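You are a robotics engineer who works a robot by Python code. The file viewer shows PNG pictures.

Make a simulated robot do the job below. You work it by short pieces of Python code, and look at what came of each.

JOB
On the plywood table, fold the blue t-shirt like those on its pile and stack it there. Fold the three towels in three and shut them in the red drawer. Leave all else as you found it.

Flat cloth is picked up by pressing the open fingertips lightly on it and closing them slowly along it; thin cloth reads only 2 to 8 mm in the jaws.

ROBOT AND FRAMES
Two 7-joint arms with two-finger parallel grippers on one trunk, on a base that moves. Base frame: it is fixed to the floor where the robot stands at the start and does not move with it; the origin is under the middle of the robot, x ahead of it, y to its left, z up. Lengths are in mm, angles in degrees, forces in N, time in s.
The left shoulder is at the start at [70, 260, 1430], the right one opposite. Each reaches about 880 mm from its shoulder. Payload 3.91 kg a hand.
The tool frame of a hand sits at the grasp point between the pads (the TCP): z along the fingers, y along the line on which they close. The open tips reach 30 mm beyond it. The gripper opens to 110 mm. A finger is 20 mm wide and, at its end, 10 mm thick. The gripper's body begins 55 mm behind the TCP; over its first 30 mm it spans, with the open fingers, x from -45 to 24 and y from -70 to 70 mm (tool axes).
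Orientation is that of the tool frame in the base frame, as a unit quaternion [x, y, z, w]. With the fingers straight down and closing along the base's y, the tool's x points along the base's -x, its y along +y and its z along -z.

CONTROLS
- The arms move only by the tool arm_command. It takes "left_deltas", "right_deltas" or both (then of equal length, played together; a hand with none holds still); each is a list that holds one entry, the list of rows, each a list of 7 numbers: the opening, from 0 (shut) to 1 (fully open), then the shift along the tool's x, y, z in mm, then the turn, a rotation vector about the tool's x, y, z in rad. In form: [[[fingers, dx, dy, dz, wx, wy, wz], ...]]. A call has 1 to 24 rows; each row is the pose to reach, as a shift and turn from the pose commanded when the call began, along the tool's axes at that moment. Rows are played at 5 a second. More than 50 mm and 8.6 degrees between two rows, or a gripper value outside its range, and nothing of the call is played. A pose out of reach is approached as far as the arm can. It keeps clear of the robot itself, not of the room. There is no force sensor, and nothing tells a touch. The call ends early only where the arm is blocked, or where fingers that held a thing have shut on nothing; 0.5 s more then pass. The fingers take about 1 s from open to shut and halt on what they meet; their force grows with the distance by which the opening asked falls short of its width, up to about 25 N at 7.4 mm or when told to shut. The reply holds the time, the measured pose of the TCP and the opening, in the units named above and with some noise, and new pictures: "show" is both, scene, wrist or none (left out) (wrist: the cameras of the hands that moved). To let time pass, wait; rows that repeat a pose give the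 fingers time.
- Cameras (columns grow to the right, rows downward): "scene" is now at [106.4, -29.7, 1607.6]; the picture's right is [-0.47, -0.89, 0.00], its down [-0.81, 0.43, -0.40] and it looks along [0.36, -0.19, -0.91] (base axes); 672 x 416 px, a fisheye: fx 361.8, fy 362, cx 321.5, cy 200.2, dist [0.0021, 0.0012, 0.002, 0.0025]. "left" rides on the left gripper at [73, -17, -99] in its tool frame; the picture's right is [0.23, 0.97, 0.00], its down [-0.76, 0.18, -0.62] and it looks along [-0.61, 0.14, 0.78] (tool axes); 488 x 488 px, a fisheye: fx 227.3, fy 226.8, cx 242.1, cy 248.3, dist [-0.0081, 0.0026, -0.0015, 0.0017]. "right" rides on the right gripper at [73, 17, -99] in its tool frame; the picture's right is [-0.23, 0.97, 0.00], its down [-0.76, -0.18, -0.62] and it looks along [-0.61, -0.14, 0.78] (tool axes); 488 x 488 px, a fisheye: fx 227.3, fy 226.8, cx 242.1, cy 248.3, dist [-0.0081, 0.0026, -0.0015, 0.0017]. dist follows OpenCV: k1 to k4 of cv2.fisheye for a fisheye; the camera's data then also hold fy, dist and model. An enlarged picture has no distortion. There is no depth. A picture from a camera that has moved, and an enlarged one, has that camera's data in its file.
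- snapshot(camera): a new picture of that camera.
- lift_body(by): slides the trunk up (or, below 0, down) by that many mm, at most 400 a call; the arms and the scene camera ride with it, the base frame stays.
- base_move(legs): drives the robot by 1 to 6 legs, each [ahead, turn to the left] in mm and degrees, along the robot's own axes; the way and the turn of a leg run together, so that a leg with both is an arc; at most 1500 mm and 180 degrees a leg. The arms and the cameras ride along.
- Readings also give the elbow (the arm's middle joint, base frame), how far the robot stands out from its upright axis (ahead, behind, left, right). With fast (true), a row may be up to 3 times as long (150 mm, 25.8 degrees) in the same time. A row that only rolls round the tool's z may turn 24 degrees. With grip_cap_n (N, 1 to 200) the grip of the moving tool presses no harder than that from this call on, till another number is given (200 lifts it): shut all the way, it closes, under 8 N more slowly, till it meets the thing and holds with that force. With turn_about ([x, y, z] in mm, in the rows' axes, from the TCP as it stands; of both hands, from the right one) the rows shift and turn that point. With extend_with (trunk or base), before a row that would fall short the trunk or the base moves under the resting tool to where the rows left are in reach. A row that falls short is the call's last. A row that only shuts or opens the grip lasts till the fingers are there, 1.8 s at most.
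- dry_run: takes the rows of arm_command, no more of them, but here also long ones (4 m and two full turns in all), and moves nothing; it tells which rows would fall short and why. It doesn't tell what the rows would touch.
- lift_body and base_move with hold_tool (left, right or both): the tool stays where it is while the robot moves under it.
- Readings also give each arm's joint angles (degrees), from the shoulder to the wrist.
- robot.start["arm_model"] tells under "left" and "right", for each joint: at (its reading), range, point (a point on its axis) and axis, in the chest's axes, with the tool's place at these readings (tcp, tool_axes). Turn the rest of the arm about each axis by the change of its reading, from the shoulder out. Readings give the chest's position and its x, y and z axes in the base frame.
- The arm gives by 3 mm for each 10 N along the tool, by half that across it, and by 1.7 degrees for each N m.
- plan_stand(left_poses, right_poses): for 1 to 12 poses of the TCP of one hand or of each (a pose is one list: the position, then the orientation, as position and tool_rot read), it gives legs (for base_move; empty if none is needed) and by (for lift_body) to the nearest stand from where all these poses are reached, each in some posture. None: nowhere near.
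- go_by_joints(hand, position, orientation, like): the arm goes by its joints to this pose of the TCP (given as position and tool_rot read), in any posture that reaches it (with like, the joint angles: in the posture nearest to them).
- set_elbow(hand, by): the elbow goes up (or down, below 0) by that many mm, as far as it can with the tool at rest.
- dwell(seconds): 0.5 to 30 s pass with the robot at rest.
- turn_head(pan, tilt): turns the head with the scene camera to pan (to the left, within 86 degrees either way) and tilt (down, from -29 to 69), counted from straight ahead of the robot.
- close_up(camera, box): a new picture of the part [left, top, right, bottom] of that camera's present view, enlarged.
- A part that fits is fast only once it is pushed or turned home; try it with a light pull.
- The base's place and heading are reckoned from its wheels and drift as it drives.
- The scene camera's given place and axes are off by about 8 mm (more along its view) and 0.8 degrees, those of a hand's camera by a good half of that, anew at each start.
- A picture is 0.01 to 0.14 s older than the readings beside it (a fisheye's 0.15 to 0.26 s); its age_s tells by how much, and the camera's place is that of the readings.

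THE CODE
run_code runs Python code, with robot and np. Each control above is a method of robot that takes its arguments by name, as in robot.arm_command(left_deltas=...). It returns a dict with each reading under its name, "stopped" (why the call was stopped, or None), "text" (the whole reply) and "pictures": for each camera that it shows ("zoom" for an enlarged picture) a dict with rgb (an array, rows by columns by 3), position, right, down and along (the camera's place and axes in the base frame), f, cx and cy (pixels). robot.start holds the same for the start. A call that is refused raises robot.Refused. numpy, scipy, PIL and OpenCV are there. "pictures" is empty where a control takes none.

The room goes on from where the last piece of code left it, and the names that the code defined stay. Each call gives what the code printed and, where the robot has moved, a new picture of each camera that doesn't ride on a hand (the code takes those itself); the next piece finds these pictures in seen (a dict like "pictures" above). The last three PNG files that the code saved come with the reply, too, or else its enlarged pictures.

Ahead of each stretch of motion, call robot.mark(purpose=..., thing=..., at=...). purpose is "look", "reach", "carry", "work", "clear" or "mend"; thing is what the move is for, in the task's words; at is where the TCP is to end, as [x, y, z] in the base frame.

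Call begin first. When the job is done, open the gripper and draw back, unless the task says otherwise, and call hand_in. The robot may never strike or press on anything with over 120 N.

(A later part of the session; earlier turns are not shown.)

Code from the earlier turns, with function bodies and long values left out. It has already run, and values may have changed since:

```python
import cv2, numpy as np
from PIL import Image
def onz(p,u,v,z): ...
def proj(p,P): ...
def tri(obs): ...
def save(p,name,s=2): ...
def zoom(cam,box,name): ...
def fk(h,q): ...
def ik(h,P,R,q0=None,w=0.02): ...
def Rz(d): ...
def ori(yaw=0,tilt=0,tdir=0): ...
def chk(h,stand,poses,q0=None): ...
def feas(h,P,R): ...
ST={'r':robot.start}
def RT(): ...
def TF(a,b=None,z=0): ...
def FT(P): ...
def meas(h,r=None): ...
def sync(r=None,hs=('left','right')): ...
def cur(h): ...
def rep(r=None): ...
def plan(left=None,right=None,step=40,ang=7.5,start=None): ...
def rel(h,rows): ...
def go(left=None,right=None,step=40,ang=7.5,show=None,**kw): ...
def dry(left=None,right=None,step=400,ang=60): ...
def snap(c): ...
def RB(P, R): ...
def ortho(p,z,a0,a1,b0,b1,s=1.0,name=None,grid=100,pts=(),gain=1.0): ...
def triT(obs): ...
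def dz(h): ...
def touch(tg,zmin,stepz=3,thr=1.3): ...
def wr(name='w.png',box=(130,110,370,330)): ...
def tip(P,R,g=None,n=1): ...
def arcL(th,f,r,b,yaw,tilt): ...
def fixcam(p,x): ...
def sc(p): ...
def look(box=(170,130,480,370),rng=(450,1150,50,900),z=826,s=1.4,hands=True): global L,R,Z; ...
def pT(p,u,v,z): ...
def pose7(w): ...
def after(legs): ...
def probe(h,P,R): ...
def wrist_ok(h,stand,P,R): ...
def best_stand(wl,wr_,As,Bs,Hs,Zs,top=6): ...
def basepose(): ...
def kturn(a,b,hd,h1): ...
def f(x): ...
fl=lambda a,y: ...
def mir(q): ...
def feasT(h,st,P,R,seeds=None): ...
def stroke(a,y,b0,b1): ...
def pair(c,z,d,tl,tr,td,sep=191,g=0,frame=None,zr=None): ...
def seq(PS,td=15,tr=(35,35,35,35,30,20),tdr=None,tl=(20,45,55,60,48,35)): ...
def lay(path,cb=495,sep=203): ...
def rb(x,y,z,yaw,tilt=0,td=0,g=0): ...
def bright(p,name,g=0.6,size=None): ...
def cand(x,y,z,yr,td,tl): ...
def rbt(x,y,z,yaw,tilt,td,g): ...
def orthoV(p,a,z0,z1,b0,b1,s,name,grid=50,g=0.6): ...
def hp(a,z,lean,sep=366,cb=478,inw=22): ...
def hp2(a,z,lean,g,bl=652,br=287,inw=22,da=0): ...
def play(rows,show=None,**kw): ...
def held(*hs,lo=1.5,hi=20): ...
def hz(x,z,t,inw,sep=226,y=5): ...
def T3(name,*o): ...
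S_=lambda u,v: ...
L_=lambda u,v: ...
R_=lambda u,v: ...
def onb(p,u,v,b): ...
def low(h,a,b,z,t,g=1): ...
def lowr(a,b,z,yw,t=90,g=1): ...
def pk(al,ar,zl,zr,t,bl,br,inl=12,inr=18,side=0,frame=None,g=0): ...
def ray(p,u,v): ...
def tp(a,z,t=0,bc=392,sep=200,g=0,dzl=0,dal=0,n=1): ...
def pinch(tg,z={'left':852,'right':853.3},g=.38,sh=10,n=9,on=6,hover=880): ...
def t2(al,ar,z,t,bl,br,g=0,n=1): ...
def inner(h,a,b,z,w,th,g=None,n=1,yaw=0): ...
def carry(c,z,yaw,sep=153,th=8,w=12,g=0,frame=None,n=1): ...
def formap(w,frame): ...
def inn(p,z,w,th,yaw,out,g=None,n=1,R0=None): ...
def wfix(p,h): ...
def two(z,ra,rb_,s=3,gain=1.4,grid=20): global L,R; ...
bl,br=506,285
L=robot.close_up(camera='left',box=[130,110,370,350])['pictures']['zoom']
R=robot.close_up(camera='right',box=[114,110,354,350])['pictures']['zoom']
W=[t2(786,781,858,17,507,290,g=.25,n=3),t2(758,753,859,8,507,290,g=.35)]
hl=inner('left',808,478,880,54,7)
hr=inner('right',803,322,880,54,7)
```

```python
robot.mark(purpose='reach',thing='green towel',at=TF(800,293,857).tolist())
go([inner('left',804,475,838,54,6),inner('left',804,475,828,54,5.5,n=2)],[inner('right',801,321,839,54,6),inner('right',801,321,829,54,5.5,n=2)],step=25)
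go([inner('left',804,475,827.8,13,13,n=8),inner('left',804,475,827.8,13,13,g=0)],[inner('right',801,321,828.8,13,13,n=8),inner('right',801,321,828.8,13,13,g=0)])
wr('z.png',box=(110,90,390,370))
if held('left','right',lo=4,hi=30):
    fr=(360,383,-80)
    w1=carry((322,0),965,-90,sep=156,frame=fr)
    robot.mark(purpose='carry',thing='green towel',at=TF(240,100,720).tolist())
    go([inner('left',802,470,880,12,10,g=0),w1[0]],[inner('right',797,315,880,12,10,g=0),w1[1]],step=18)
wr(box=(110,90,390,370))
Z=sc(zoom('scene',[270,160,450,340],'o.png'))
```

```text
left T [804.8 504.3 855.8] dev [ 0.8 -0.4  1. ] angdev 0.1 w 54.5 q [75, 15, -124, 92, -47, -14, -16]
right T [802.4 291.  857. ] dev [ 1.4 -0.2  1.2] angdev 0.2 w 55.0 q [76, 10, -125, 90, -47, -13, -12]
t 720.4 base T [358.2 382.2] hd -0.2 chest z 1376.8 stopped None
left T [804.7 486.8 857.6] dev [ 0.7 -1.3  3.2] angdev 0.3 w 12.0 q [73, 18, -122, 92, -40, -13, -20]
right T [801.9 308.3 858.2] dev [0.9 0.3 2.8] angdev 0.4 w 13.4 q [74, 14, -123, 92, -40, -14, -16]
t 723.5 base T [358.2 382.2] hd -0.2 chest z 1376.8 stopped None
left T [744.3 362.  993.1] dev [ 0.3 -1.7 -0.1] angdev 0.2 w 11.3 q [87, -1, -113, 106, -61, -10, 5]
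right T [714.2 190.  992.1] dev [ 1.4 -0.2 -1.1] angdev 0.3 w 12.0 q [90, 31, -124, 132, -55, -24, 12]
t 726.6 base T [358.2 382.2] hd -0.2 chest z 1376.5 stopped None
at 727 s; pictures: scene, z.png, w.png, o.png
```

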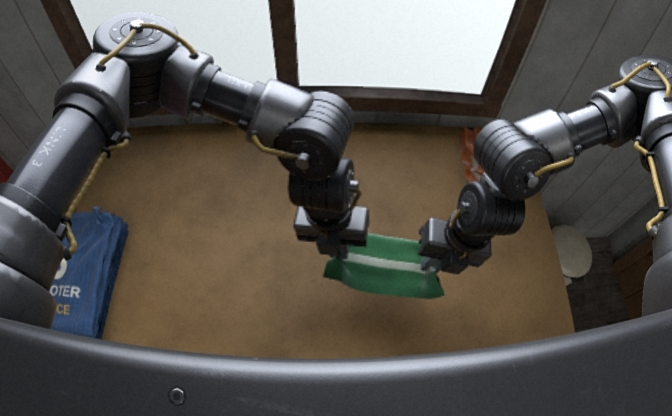

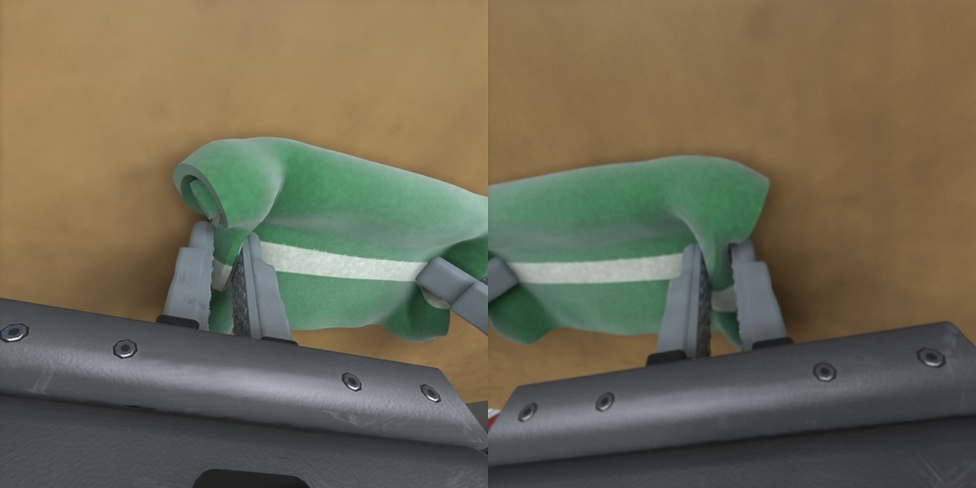

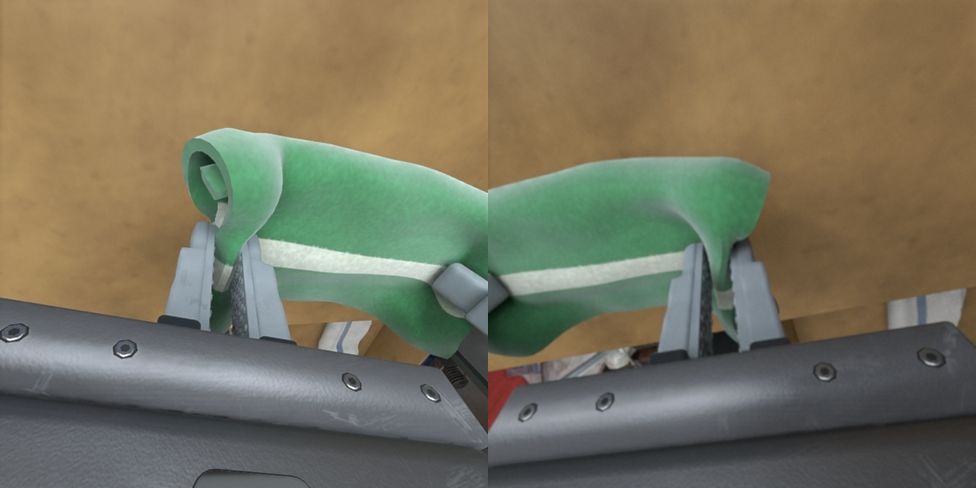

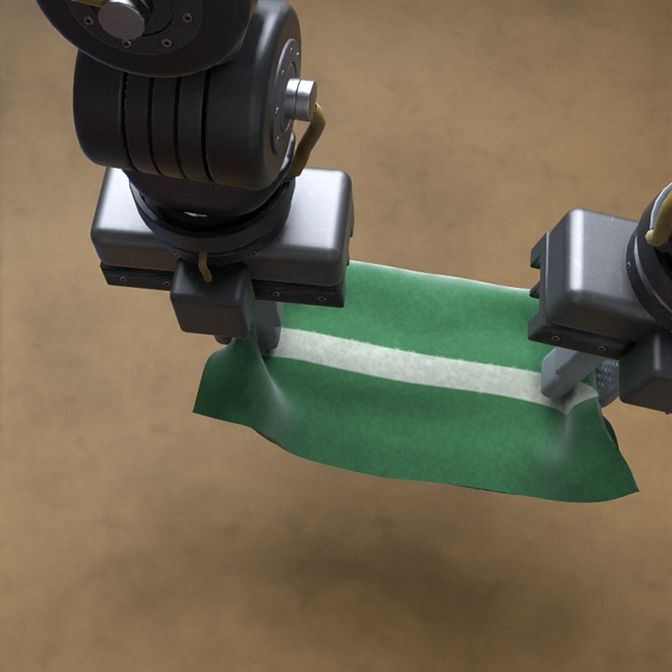

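```python
for fr_,b_ in (((358,383,-80),110),((345,453,-80),110)):
    W=[carry((322,b_-30),940,-90,sep=156,frame=fr_),carry((322,b_),830,-90,sep=156,frame=fr_),carry((322,b_),690,-90,sep=156,frame=fr_),carry((322,b_),692,-90,sep=156,w=50,th=4,frame=fr_),carry((322,b_),860,-90,sep=156,w=50,th=4,frame=fr_)]
    dry([w[0] for w in W],[w[1] for w in W],step=40,ang=10)
```

```text
every row is in reach
every row is in reach
at 727 s; pictures: scene
```

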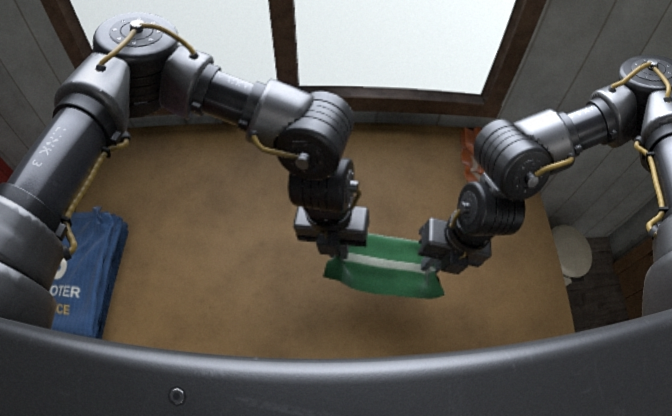

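```python
r=robot.base_move(legs=[[0,-81]]); sync(r); rep()
if held('left','right',lo=5):
    W=[carry((323,80),920,-90,sep=156),carry((323,108),830,-90,sep=156)]
    go([w[0] for w in W],[w[1] for w in W],step=22)
print(FT(ST['r']['left_elbow']),FT(ST['r']['right_elbow']))
two(785,(100,560,-170,260),(100,560,-170,260),s=1.6,gain=1.5,grid=50)
Z=sc(zoom('scene',[240,170,480,410],'/tmp/z1.bmp')); bright(Z,'z.png',.6)
```

```text
left T [398.5   1.2 992.6] dev [0. 0. 0.] angdev 0.0 w 10.1 q [87, -1, -113, 106, -61, -10, 4]
right T [224.3   6.  992.8] dev [0. 0. 0.] angdev 0.0 w 10.8 q [90, 31, -123, 132, -55, -24, 13]
t 730.9 base T [362.9 387. ] hd -81.3 chest z 1376.5 stopped None
left T [410.8 108.8 858.1] dev [-0.3  0.8 -0.1] angdev 0.4 w 10.1 q [68, -2, -125, 107, -54, -31, 4]
right T [235.7 108.9 858.5] dev [0.8 0.9 0.3] angdev 0.4 w 11.0 q [62, 27, -125, 124, -49, -47, 3]
t 733.3 base T [362.9 387. ] hd -81.3 chest z 1375.9 stopped None
[ 645.1    8.2 1218. ] [  14.4  -45.8 1198. ]
at 733 s; pictures: scene, o.png, z.png
```

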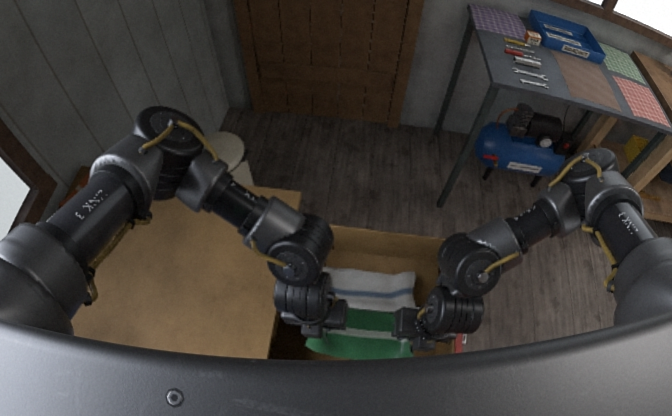

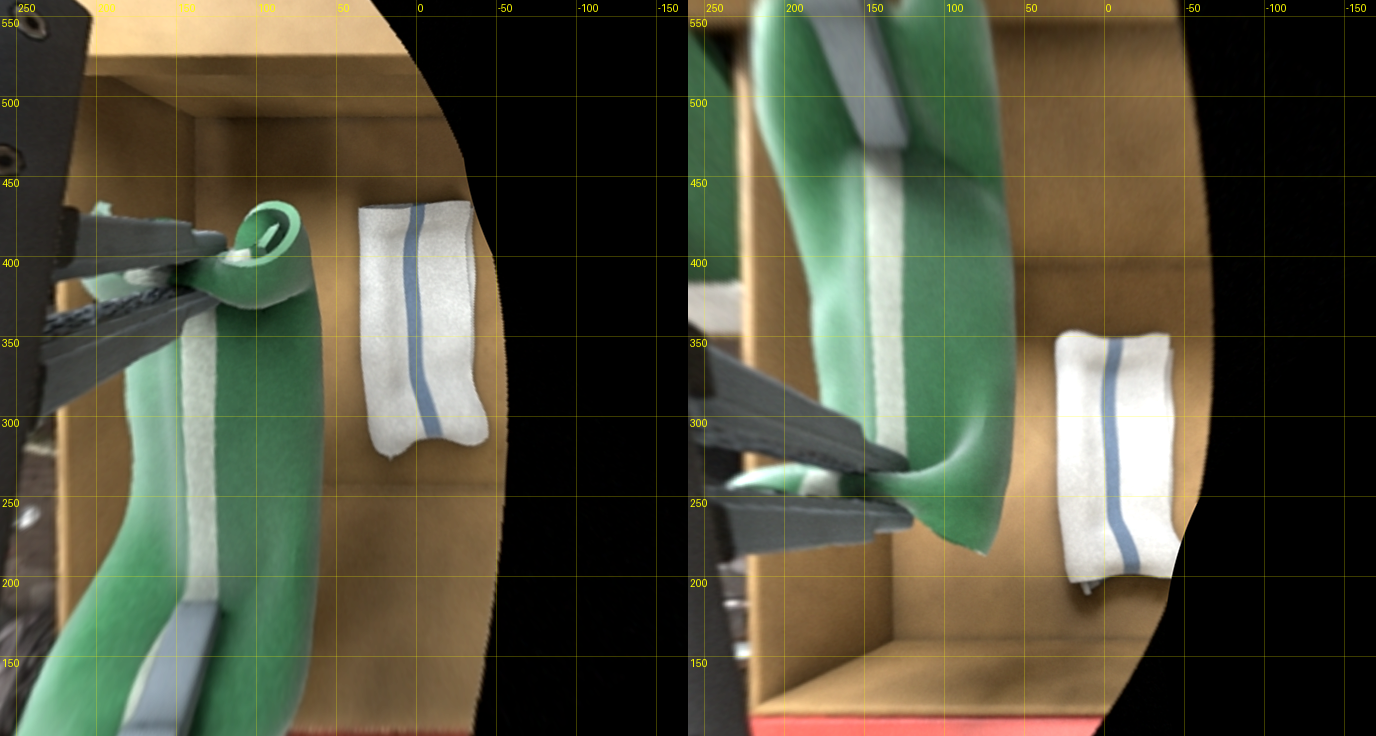

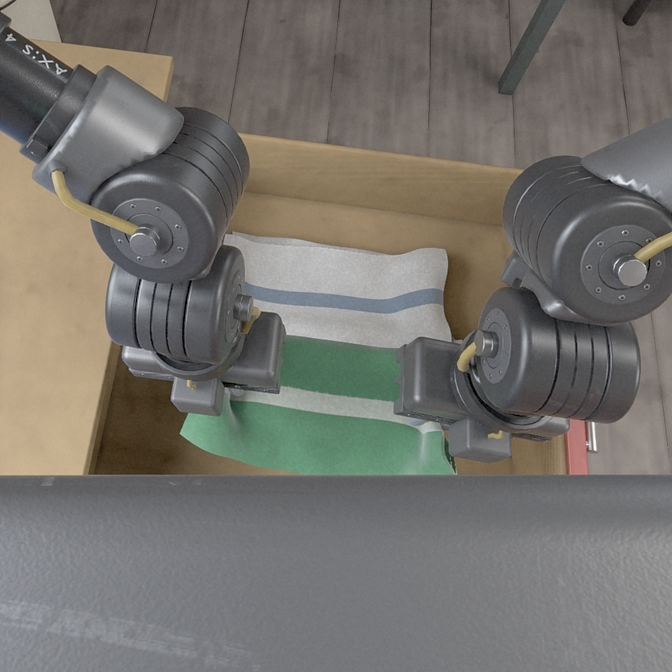

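```python
W=[carry((321,112),688,-90,sep=157)]
robot.mark(purpose='carry',thing='green towel',at=TF(W[0][1][0]).tolist())
go([w[0] for w in W],[w[1] for w in W],step=22)
wr('z.png',box=(90,70,410,390))
if ST['ok']:
    W=[carry((321,112),691,-90,sep=157,w=50,g=None,th=4,n=4),carry((321,110),750,-90,sep=157,w=50,g=None,th=3),carry((323,90),885,-90,sep=157,w=44,g=None,th=3)]
    robot.mark(purpose='clear',thing='green towel',at=TF(W[-1][1][0]).tolist())
    go([w[0] for w in W],[w[1] for w in W],step=30)
wr(box=(110,60,390,340))
two(672,(130,500,-120,230),(130,500,-120,230),s=2,gain=1.5,grid=50)
```

```text
left T [408.4 112.4 716.2] dev [-1.2  0.4  0. ] angdev 0.3 w 10.1 q [49, -1, -126, 78, -38, -30, -24]
right T [234.1 112.9 716.2] dev [1.7 0.9 0. ] angdev 0.3 w 10.8 q [45, 26, -124, 95, -25, -40, -29]
t 735.2 base T [362.9 387. ] hd -81.3 chest z 1377.3 stopped None
left T [425.1  90.7 913.8] dev [0.  0.7 0.3] angdev 0.1 w 43.9 q [72, -2, -116, 112, -69, -26, 14]
right T [220.9  89.7 913.7] dev [-0.  -0.3  0.2] angdev 0.3 w 44.2 q [68, 25, -118, 132, -71, -40, 22]
t 738.0 base T [363. 387.] hd -81.3 chest z 1377.2 stopped None
at 738 s; pictures: scene, z.png, w.png, o.png
```

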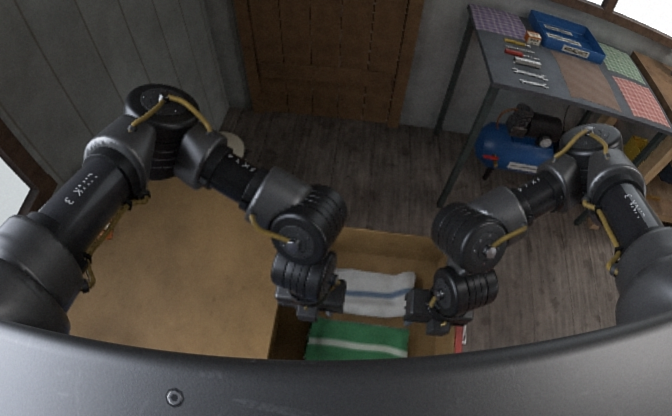

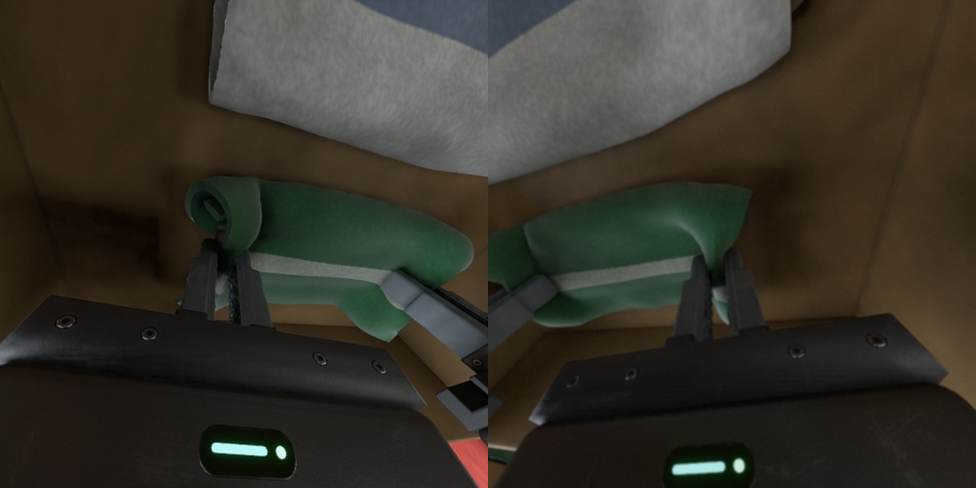

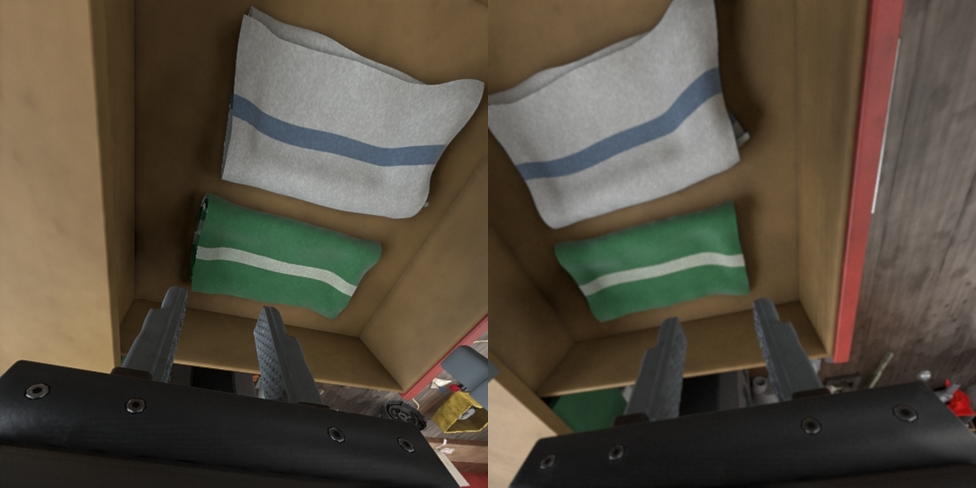

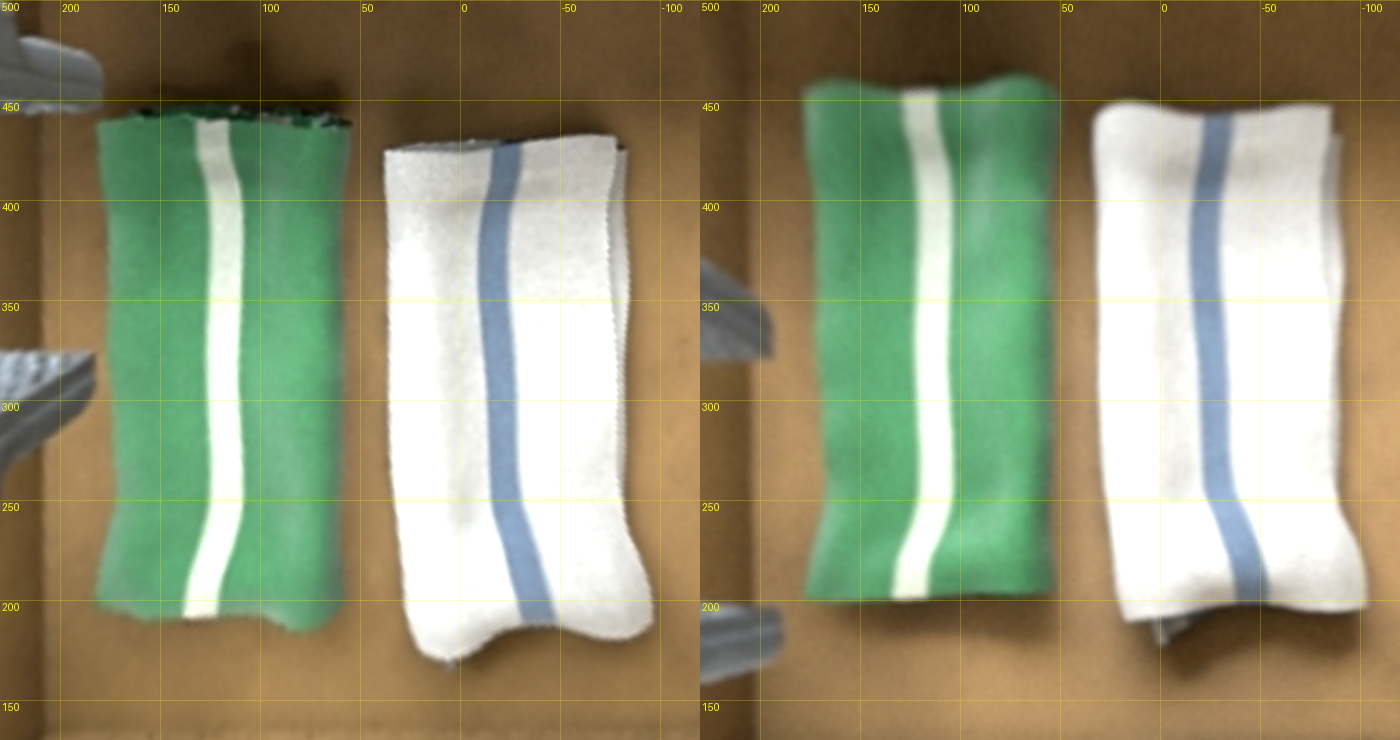

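```python
S=sc(snap('scene'))
print(pT(S,400,124,0),pT(S,260,113,0),pT(S,441,207,0))
fr=(361,385,-12)
r_=formap(((988,-22,1075),ori(12,6,0),.38),fr); l=formap(((900,420,1075),ori(-170),.38),fr)
print(l[0],r_[0]); dry([l],[r_],step=50,ang=10)
```

```text
[  161.5 -1300.6     0. ] [ 1023.5 -1266.8     0. ] [ -73.5 -745.7    0. ]
[ 586.3 -104.8 1075. ] [ 203.9 -343.4 1075. ]
every row is in reach
at 738 s; pictures: scene
```

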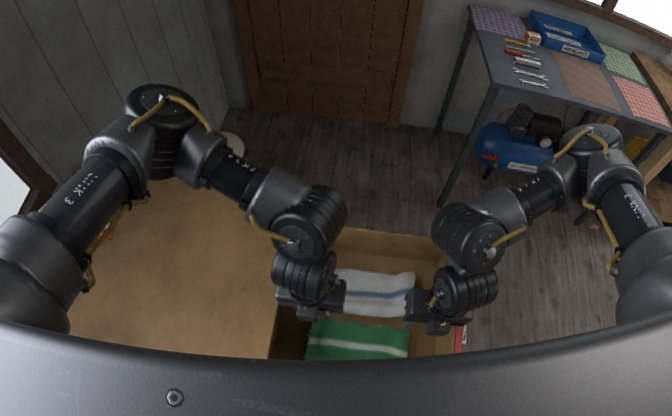

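```python
robot.mark(purpose='reach',thing='orange towel',at=TF(988,-22,945).tolist())
go([l],[r_],step=45,ang=8.4)
if ST['ok']:
    r=robot.base_move(legs=[[0,70.5]]); sync(r)
    r=robot.lift_body(by=-130); sync(r); rep()
R=wfix(snap('right'),'right'); ortho(R,825,930,1130,-150,80,4,'o.png',grid=10,gain=1.4); bright(R,'w.png',.8,976)
Z=sc(zoom('scene',[360,70,520,230],'/tmp/z1.bmp')); bright(Z,'z.png',.7)
```

```text
left T [ 586.7 -104.6 1075.4] dev [0.4 0.2 0.4] angdev 0.3 w 43.9 q [100, 19, -114, 100, -68, 6, 12]
right T [ 204.5 -342.7 1075.4] dev [0.6 0.7 0.4] angdev 0.3 w 41.0 q [92, 16, -109, 46, -72, 12, 98]
t 742.3 base T [363. 387.] hd -81.3 chest z 1376.1 stopped None
left T [897.  420.5 945.9] dev [0. 0. 0.] angdev 0.0 w 43.9 q [100, 19, -114, 100, -68, 6, 13]
right T [984.9 -21.1 945.8] dev [0. 0. 0.] angdev 0.0 w 41.0 q [92, 16, -109, 46, -72, 12, 98]
t 748.2 base T [362.7 383.4] hd -12.0 chest z 1245.1 stopped None
at 748 s; pictures: scene, o.png, w.png, z.png
```

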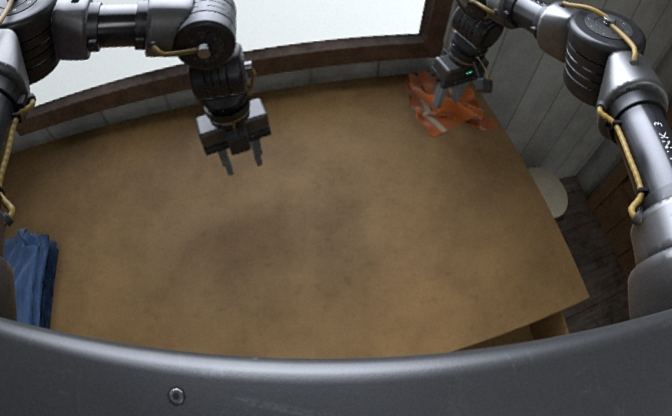

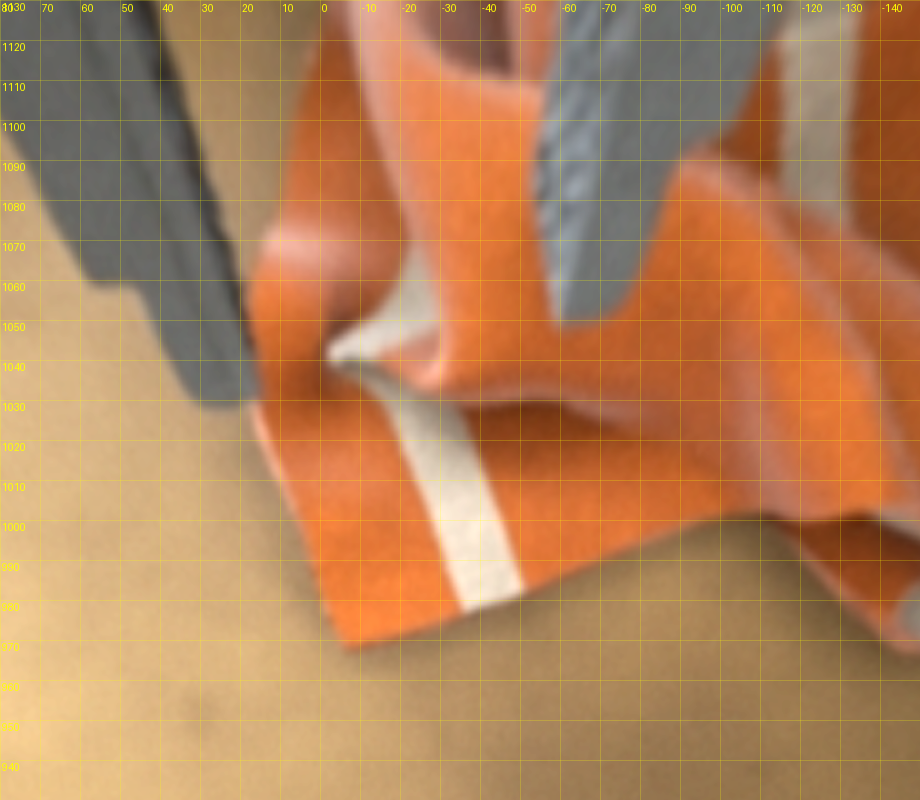

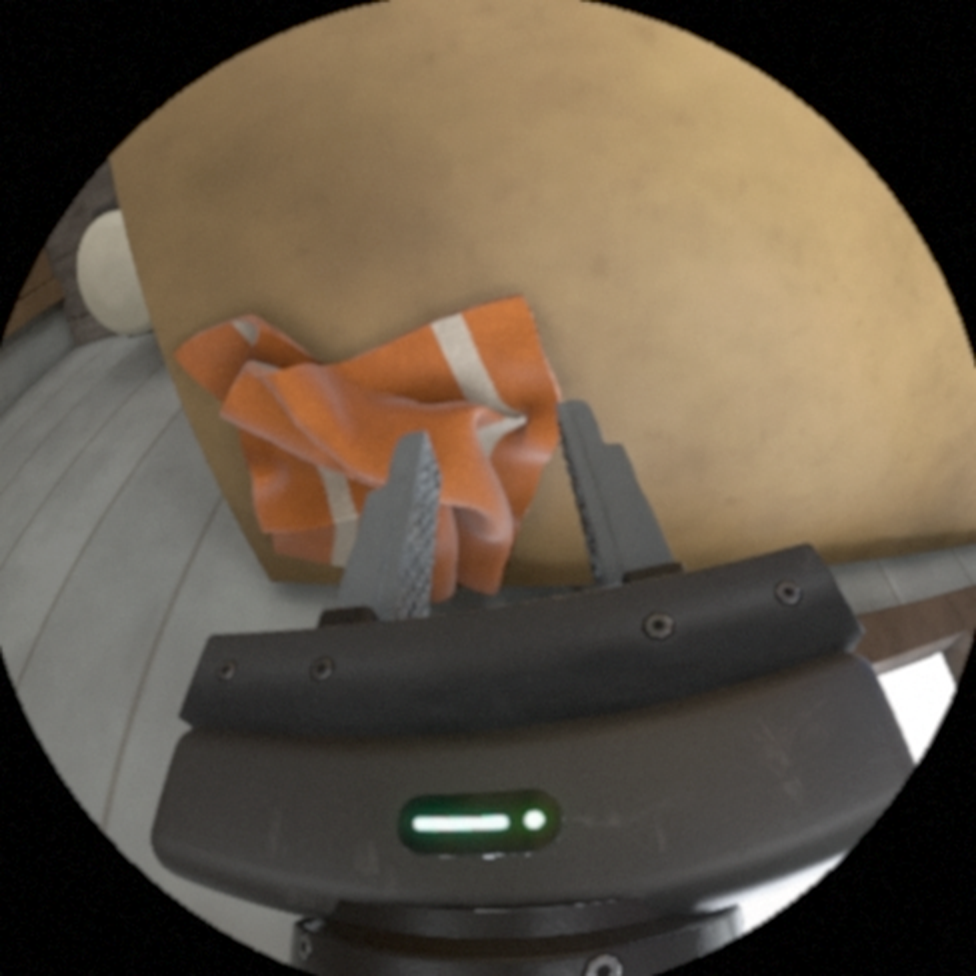

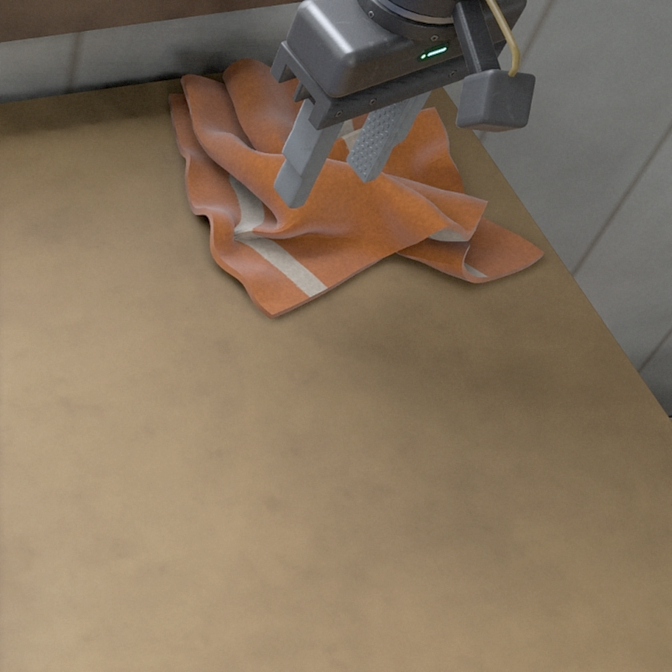

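```python
robot.mark(purpose='reach',thing='orange towel',at=TF(992,-26,853).tolist())
pinch({'right':(983,-0.5,20,-70,ori(20,3,0))},sh=11)
if held('right'):
    robot.mark(purpose='work',thing='orange towel',at=TF(770,150,880).tolist())
    go(right=[tip((985,-30,845),ori(20,3,0),0),tip((850,30,850),ori(15),0),tip((770,150,850),ori(15),0)],step=22)
Z=sc(zoom('scene',[320,80,530,290],'/tmp/z1.bmp')); bright(Z,'z.png',.7)
R=wfix(snap('right'),'right'); L=wfix(snap('left'),'left'); Image.fromarray(np.hstack([L['rgb'],R['rgb']])).resize((1464,732),Image.LANCZOS).save('w.png')
ortho(Z,825,700,1220,-220,250,1.8,'o.png',grid=50,gain=1.4)
```

```text
left T [897.1 420.6 945.3] dev [ 0.1  0.1 -0.6] angdev 0.0 w 43.9 q [100, 19, -114, 100, -68, 6, 13]
right T [990.4 -25.7 854.3] dev [-0.2  0.   0.5] angdev 0.2 w 41.0 q [82, 3, -130, 20, -62, 33, 87]
t 749.8 base T [362.7 383.4] hd -12.0 chest z 1245.1 stopped None
lag {'right': 0.5}
left T [897.  420.8 945.3] dev [-0.   0.3 -0.6] angdev 0.0 w 43.9 q [100, 19, -114, 100, -68, 6, 13]
right T [994.8 -35.1 854.5] dev [0.4 1.  0.7] angdev 0.4 w 4.3 q [82, 2, -139, 18, -57, 40, 91]
t 752.1 base T [362.7 383.4] hd -12.0 chest z 1245.0 stopped None
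left T [897.5 420.7 945.2] dev [ 0.4  0.3 -0.7] angdev 0.0 w 43.9 q [100, 19, -114, 100, -68, 6, 13]
right T [769.6 150.3 879.8] dev [-0.4  0.3 -0.2] angdev 0.2 w 4.3 q [89, 20, -110, 110, -71, -8, 152]
t 755.7 base T [362.7 383.4] hd -12.0 chest z 1244.7 stopped None
at 756 s; pictures: scene, z.png, w.png, o.png
```

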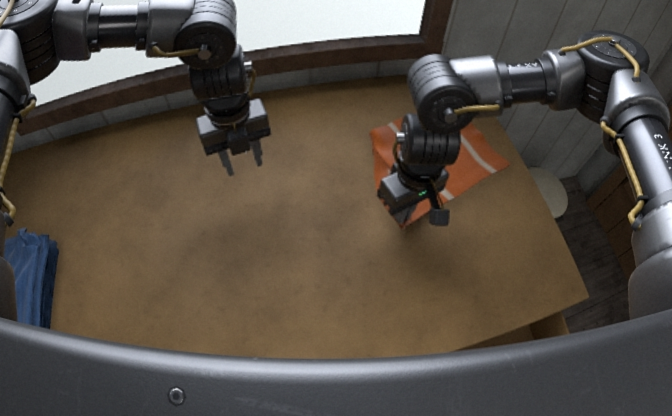

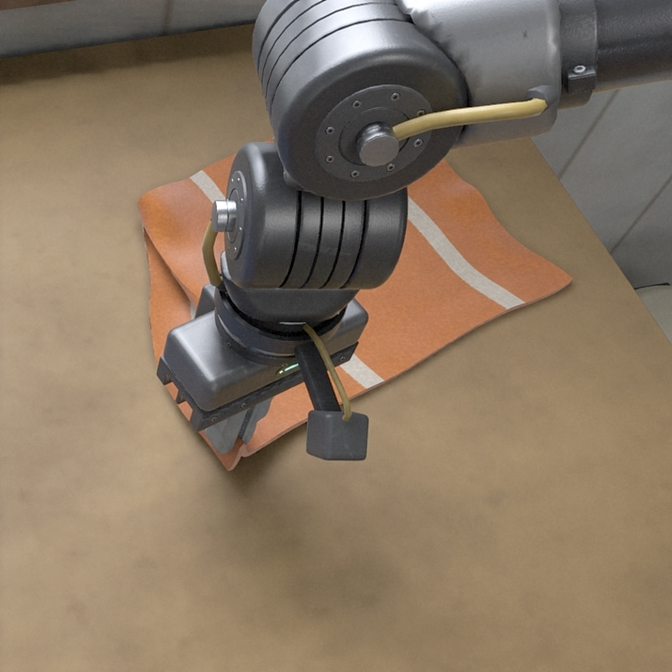

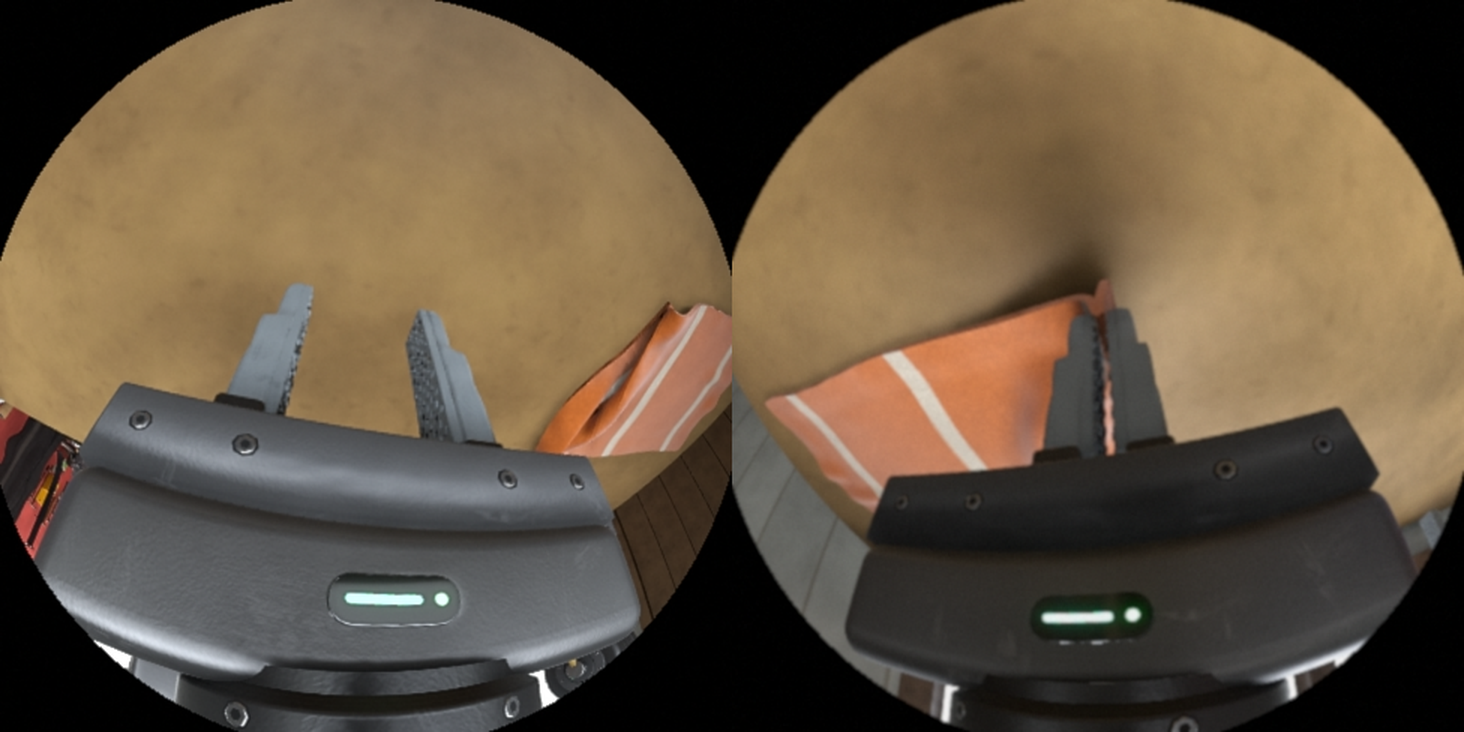

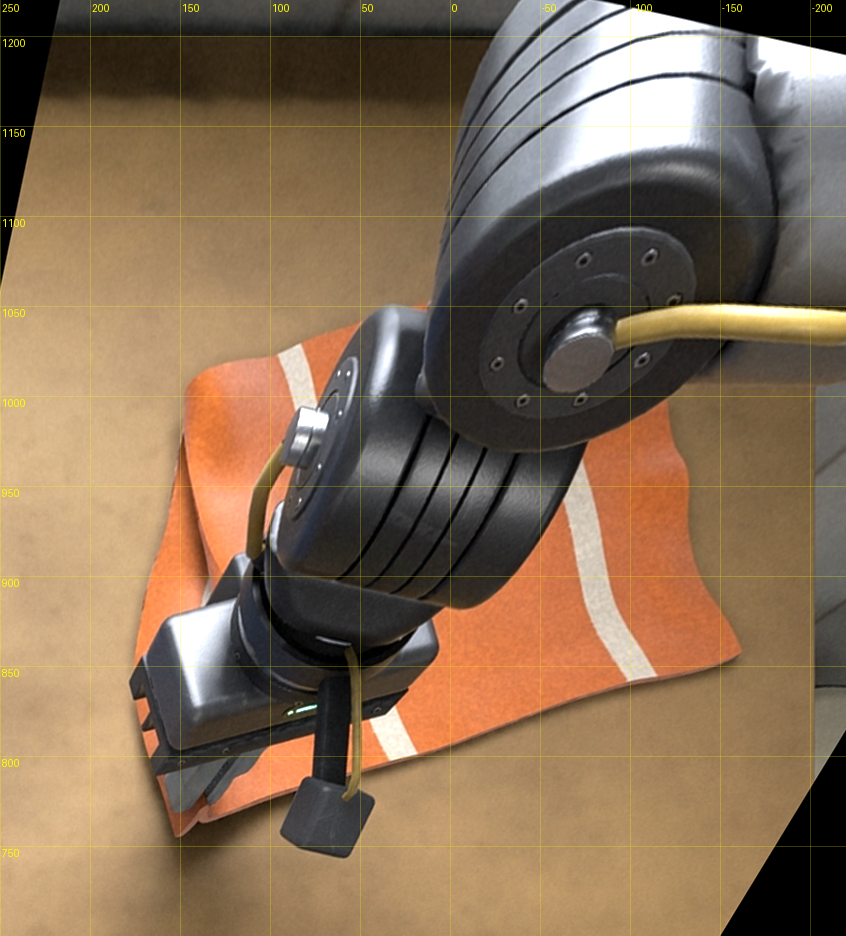

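```python
robot.mark(purpose='work',thing='orange towel',at=TF(712,320,875).tolist())
go(right=[tip((712,320,845),ori(35),0)],step=22)
Z=sc(zoom('scene',[280,100,500,320],'/tmp/z1.bmp')); bright(Z,'z.png',.7)
R=wfix(snap('right'),'right'); L=wfix(snap('left'),'left'); Image.fromarray(np.hstack([L['rgb'],R['rgb']])).resize((1464,732),Image.LANCZOS).save('w.png')
ortho(Z,825,620,1120,-100,400,1.8,'o.png',grid=50,gain=1.4)
```

```text
left T [897.5 420.1 945.1] dev [ 0.4 -0.4 -0.8] angdev 0.1 w 43.9 q [100, 19, -114, 100, -68, 6, 13]
right T [711.  319.7 874.4] dev [-1.  -0.3 -0.6] angdev 0.3 w 4.3 q [88, -6, -111, 110, -71, -9, 158]
t 758.3 base T [362.7 383.4] hd -12.0 chest z 1246.0 stopped None
at 759 s; pictures: scene, z.png, w.png, o.png
```

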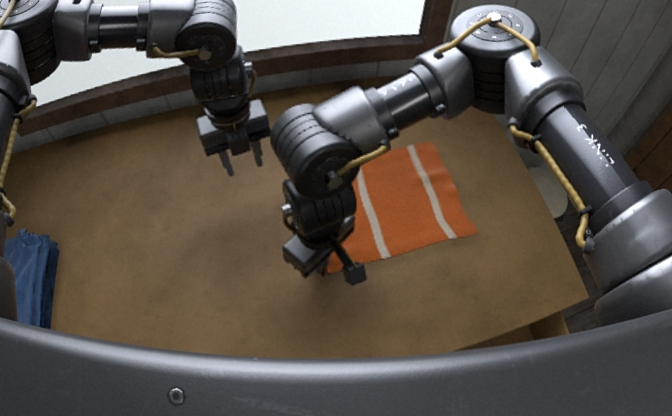

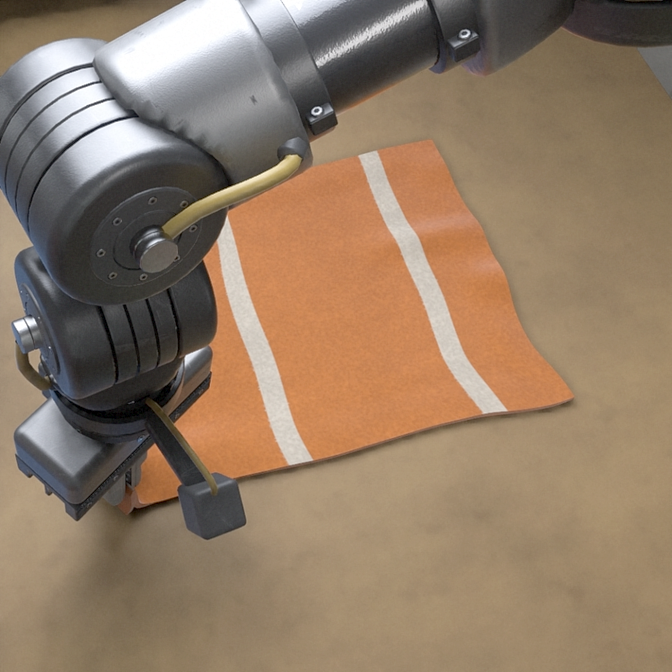

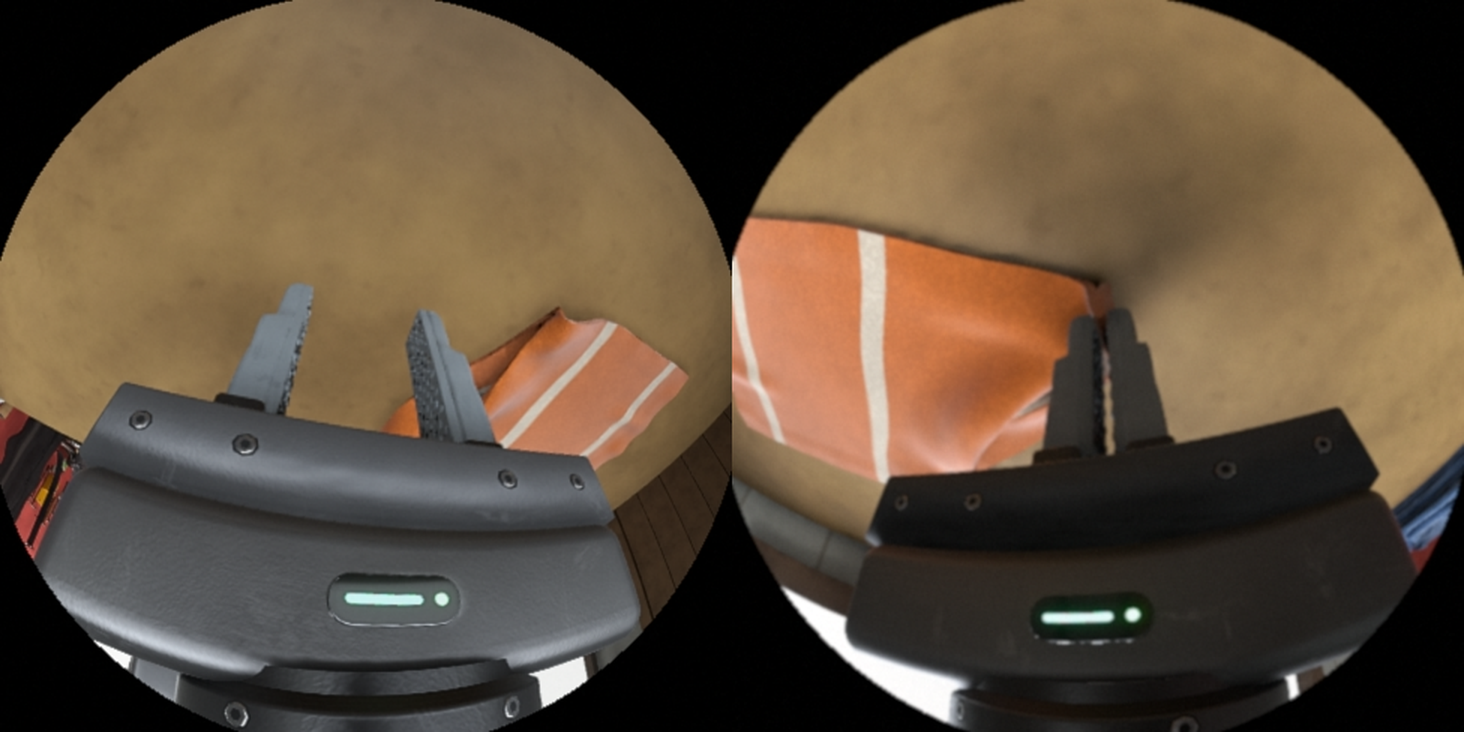

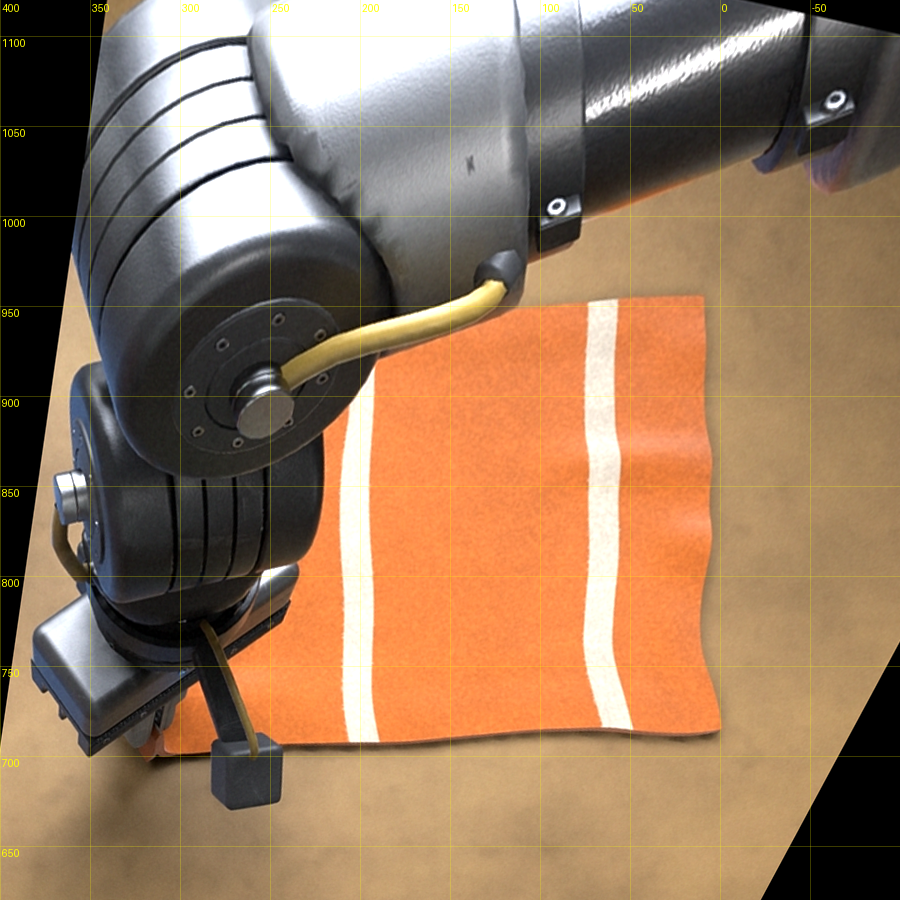

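```python
fr=(362,383,-50)
l=formap(((936,37,925),ori(-179),.38),fr); r_=formap(((733,30,925),ori(5),.38),fr)
robot.mark(purpose='reach',thing='orange towel',at=TF(733,30,925).tolist())
go([(None,None,.38,3),((905,440,945),None,.38),l],[tip((712,322,848),ori(35),.3,3),tip((725,322,885),ori(36),.38),r_],step=30,ang=8.4)
if ST['ok']:
    r=robot.base_move(legs=[[0,-39]]); sync(r); rep()
two(825,(880,1020,-50,120),(660,800,-50,120),s=4,gain=1.3,grid=10)
Z=sc(zoom('scene',[130,90,350,310],'/tmp/z1.bmp')); bright(Z,'z.png',.7)
```

```text
left T [1027.6  464.7  924.5] dev [-0.4  0.6 -0.5] angdev 0.1 w 43.9 q [95, 16, -117, 65, -68, 15, 11]
right T [871.7 333.9 924.2] dev [-0.6  0.2 -0.8] angdev 0.2 w 41.5 q [96, -12, -114, 74, -68, 12, 122]
t 761.3 base T [362.7 383.4] hd -12.0 chest z 1246.0 stopped None
left T [927.1  20.2 924.8] dev [0. 0. 0.] angdev 0.0 w 43.9 q [95, 16, -117, 65, -68, 15, 11]
right T [723.2  19.  923.9] dev [0. 0. 0.] angdev 0.0 w 41.5 q [96, -12, -114, 74, -68, 12, 122]
t 763.9 base T [361.6 380.3] hd -51.6 chest z 1246.0 stopped None
at 764 s; pictures: scene, o.png, z.png
```

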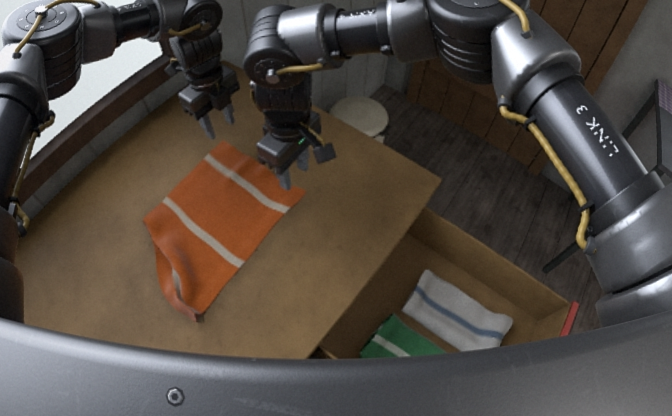

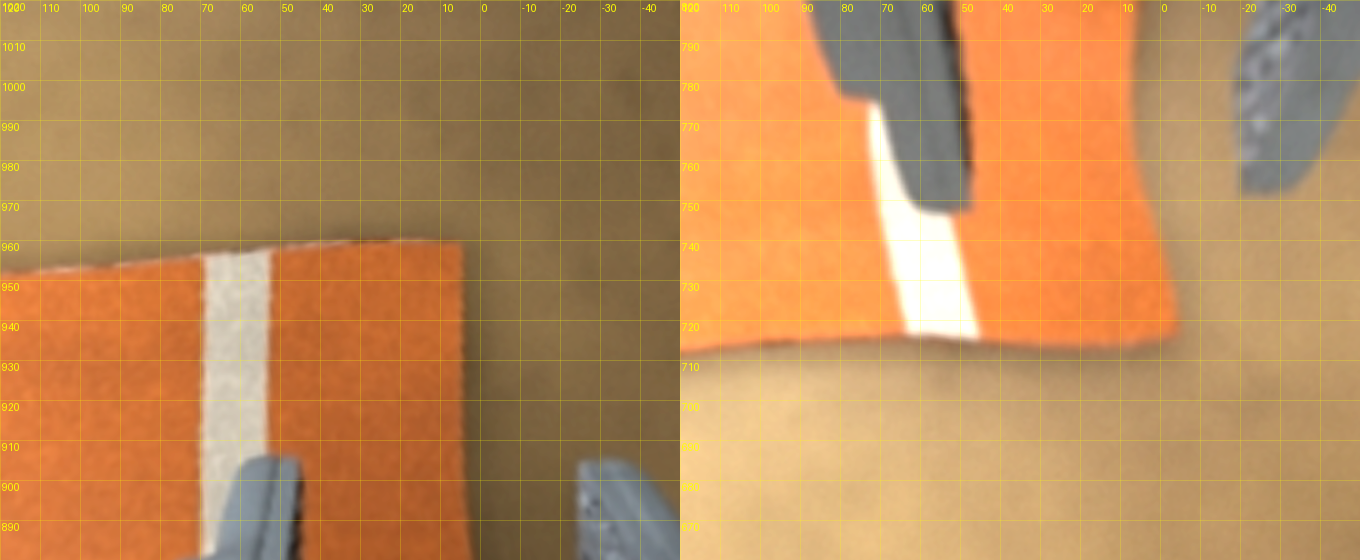

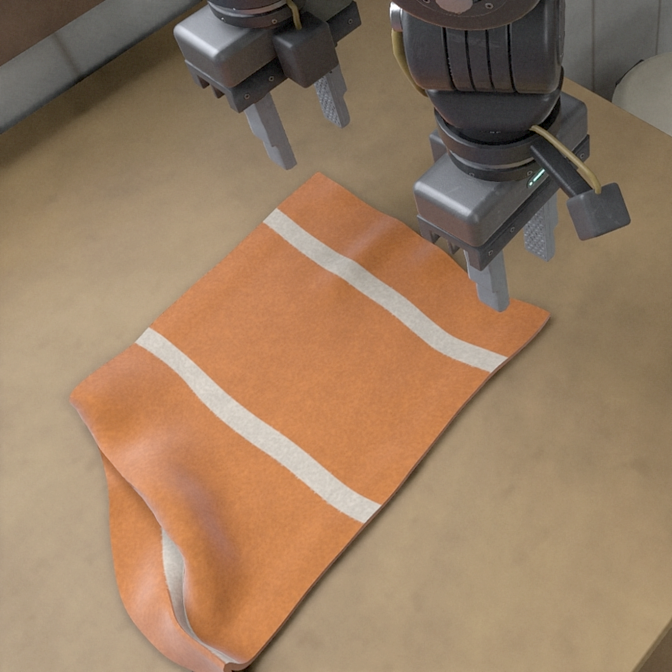

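```python
robot.mark(purpose='reach',thing='orange towel',at=TF(728,28,853).tolist())
pinch({'left':(943,4.5,-180,90),'right':(731,-1.5,8,98)},sh=12)
if held('left','right'):
    l=RB((400,106,1098),ori(-90,0,0))+(0,); r_=RB((400,-106,1098),ori(90,0,0))+(0,)
    wl=[((938,52,885),None,0),((870,120,990),ori(-165),0),l]; wr_=[((724,46,885),None,0),((665,65,990),ori(18),0),r_]
    robot.mark(purpose='work',thing='orange towel',at=TF(760,275,1228).tolist())
    go(wl,wr_,step=25)
    if held('left','right'):
        r=robot.lift_body(by=130); sync(r)
        r=robot.base_move(legs=[[0,52.5]]); sync(r); rep()
Z=sc(zoom('scene',[190,90,450,350],'/tmp/z1.bmp')); bright(Z,'z.png',.7)
L=wfix(robot.close_up(camera='left',box=[150,60,350,260])['pictures']['zoom'],'left'); R=wfix(robot.close_up(camera='right',box=[134,60,334,260])['pictures']['zoom'],'right')
Image.fromarray(np.hstack([L['rgb'],R['rgb']])).save('w.png')
```

```text
left T [943.3  31.9 853.6] dev [0.3 0.5 1.6] angdev 0.2 w 41.3 q [87, 16, -119, 58, -63, 14, 7]
right T [727.3  26.1 854.7] dev [-0.   1.   1.4] angdev 0.1 w 41.3 q [88, -15, -119, 66, -63, 9, 115]
t 765.5 base T [361.6 380.3] hd -51.5 chest z 1246.1 stopped None
lag {'left': 1.6, 'right': 1.4}
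left T [943.2  43.5 853.8] dev [0.2 0.1 1.8] angdev 0.2 w 4.3 q [88, 18, -118, 62, -63, 11, 8]
right T [725.7  37.2 854.9] dev [0.1 0.2 1.6] angdev 0.3 w 4.6 q [88, -15, -118, 68, -64, 8, 116]
t 767.7 base T [361.6 380.3] hd -51.5 chest z 1246.0 stopped None
left T [ 692.8  132.9 1097.8] dev [-0.8 -0.3 -0.2] angdev 0.3 w 4.3 q [119, 17, -101, 126, -72, 21, 110]
right T [ 527.6    1.6 1097.7] dev [-0.1  0.3 -0.3] angdev 0.3 w 4.6 q [120, 17, -103, 126, -70, 21, 110]
t 772.3 base T [361.6 380.3] hd -51.5 chest z 1245.6 stopped None
left T [ 763.5  486.4 1228.4] dev [0. 0. 0.] angdev 0.0 w 4.3 q [119, 16, -102, 126, -70, 21, 110]
right T [ 762.9  275.4 1228.4] dev [0. 0. 0.] angdev 0.0 w 4.3 q [121, 17, -104, 126, -69, 21, 110]
t 778.1 base T [364.2 383. ] hd -0.1 chest z 1375.6 stopped None
at 779 s; pictures: scene, z.png, w.png
```

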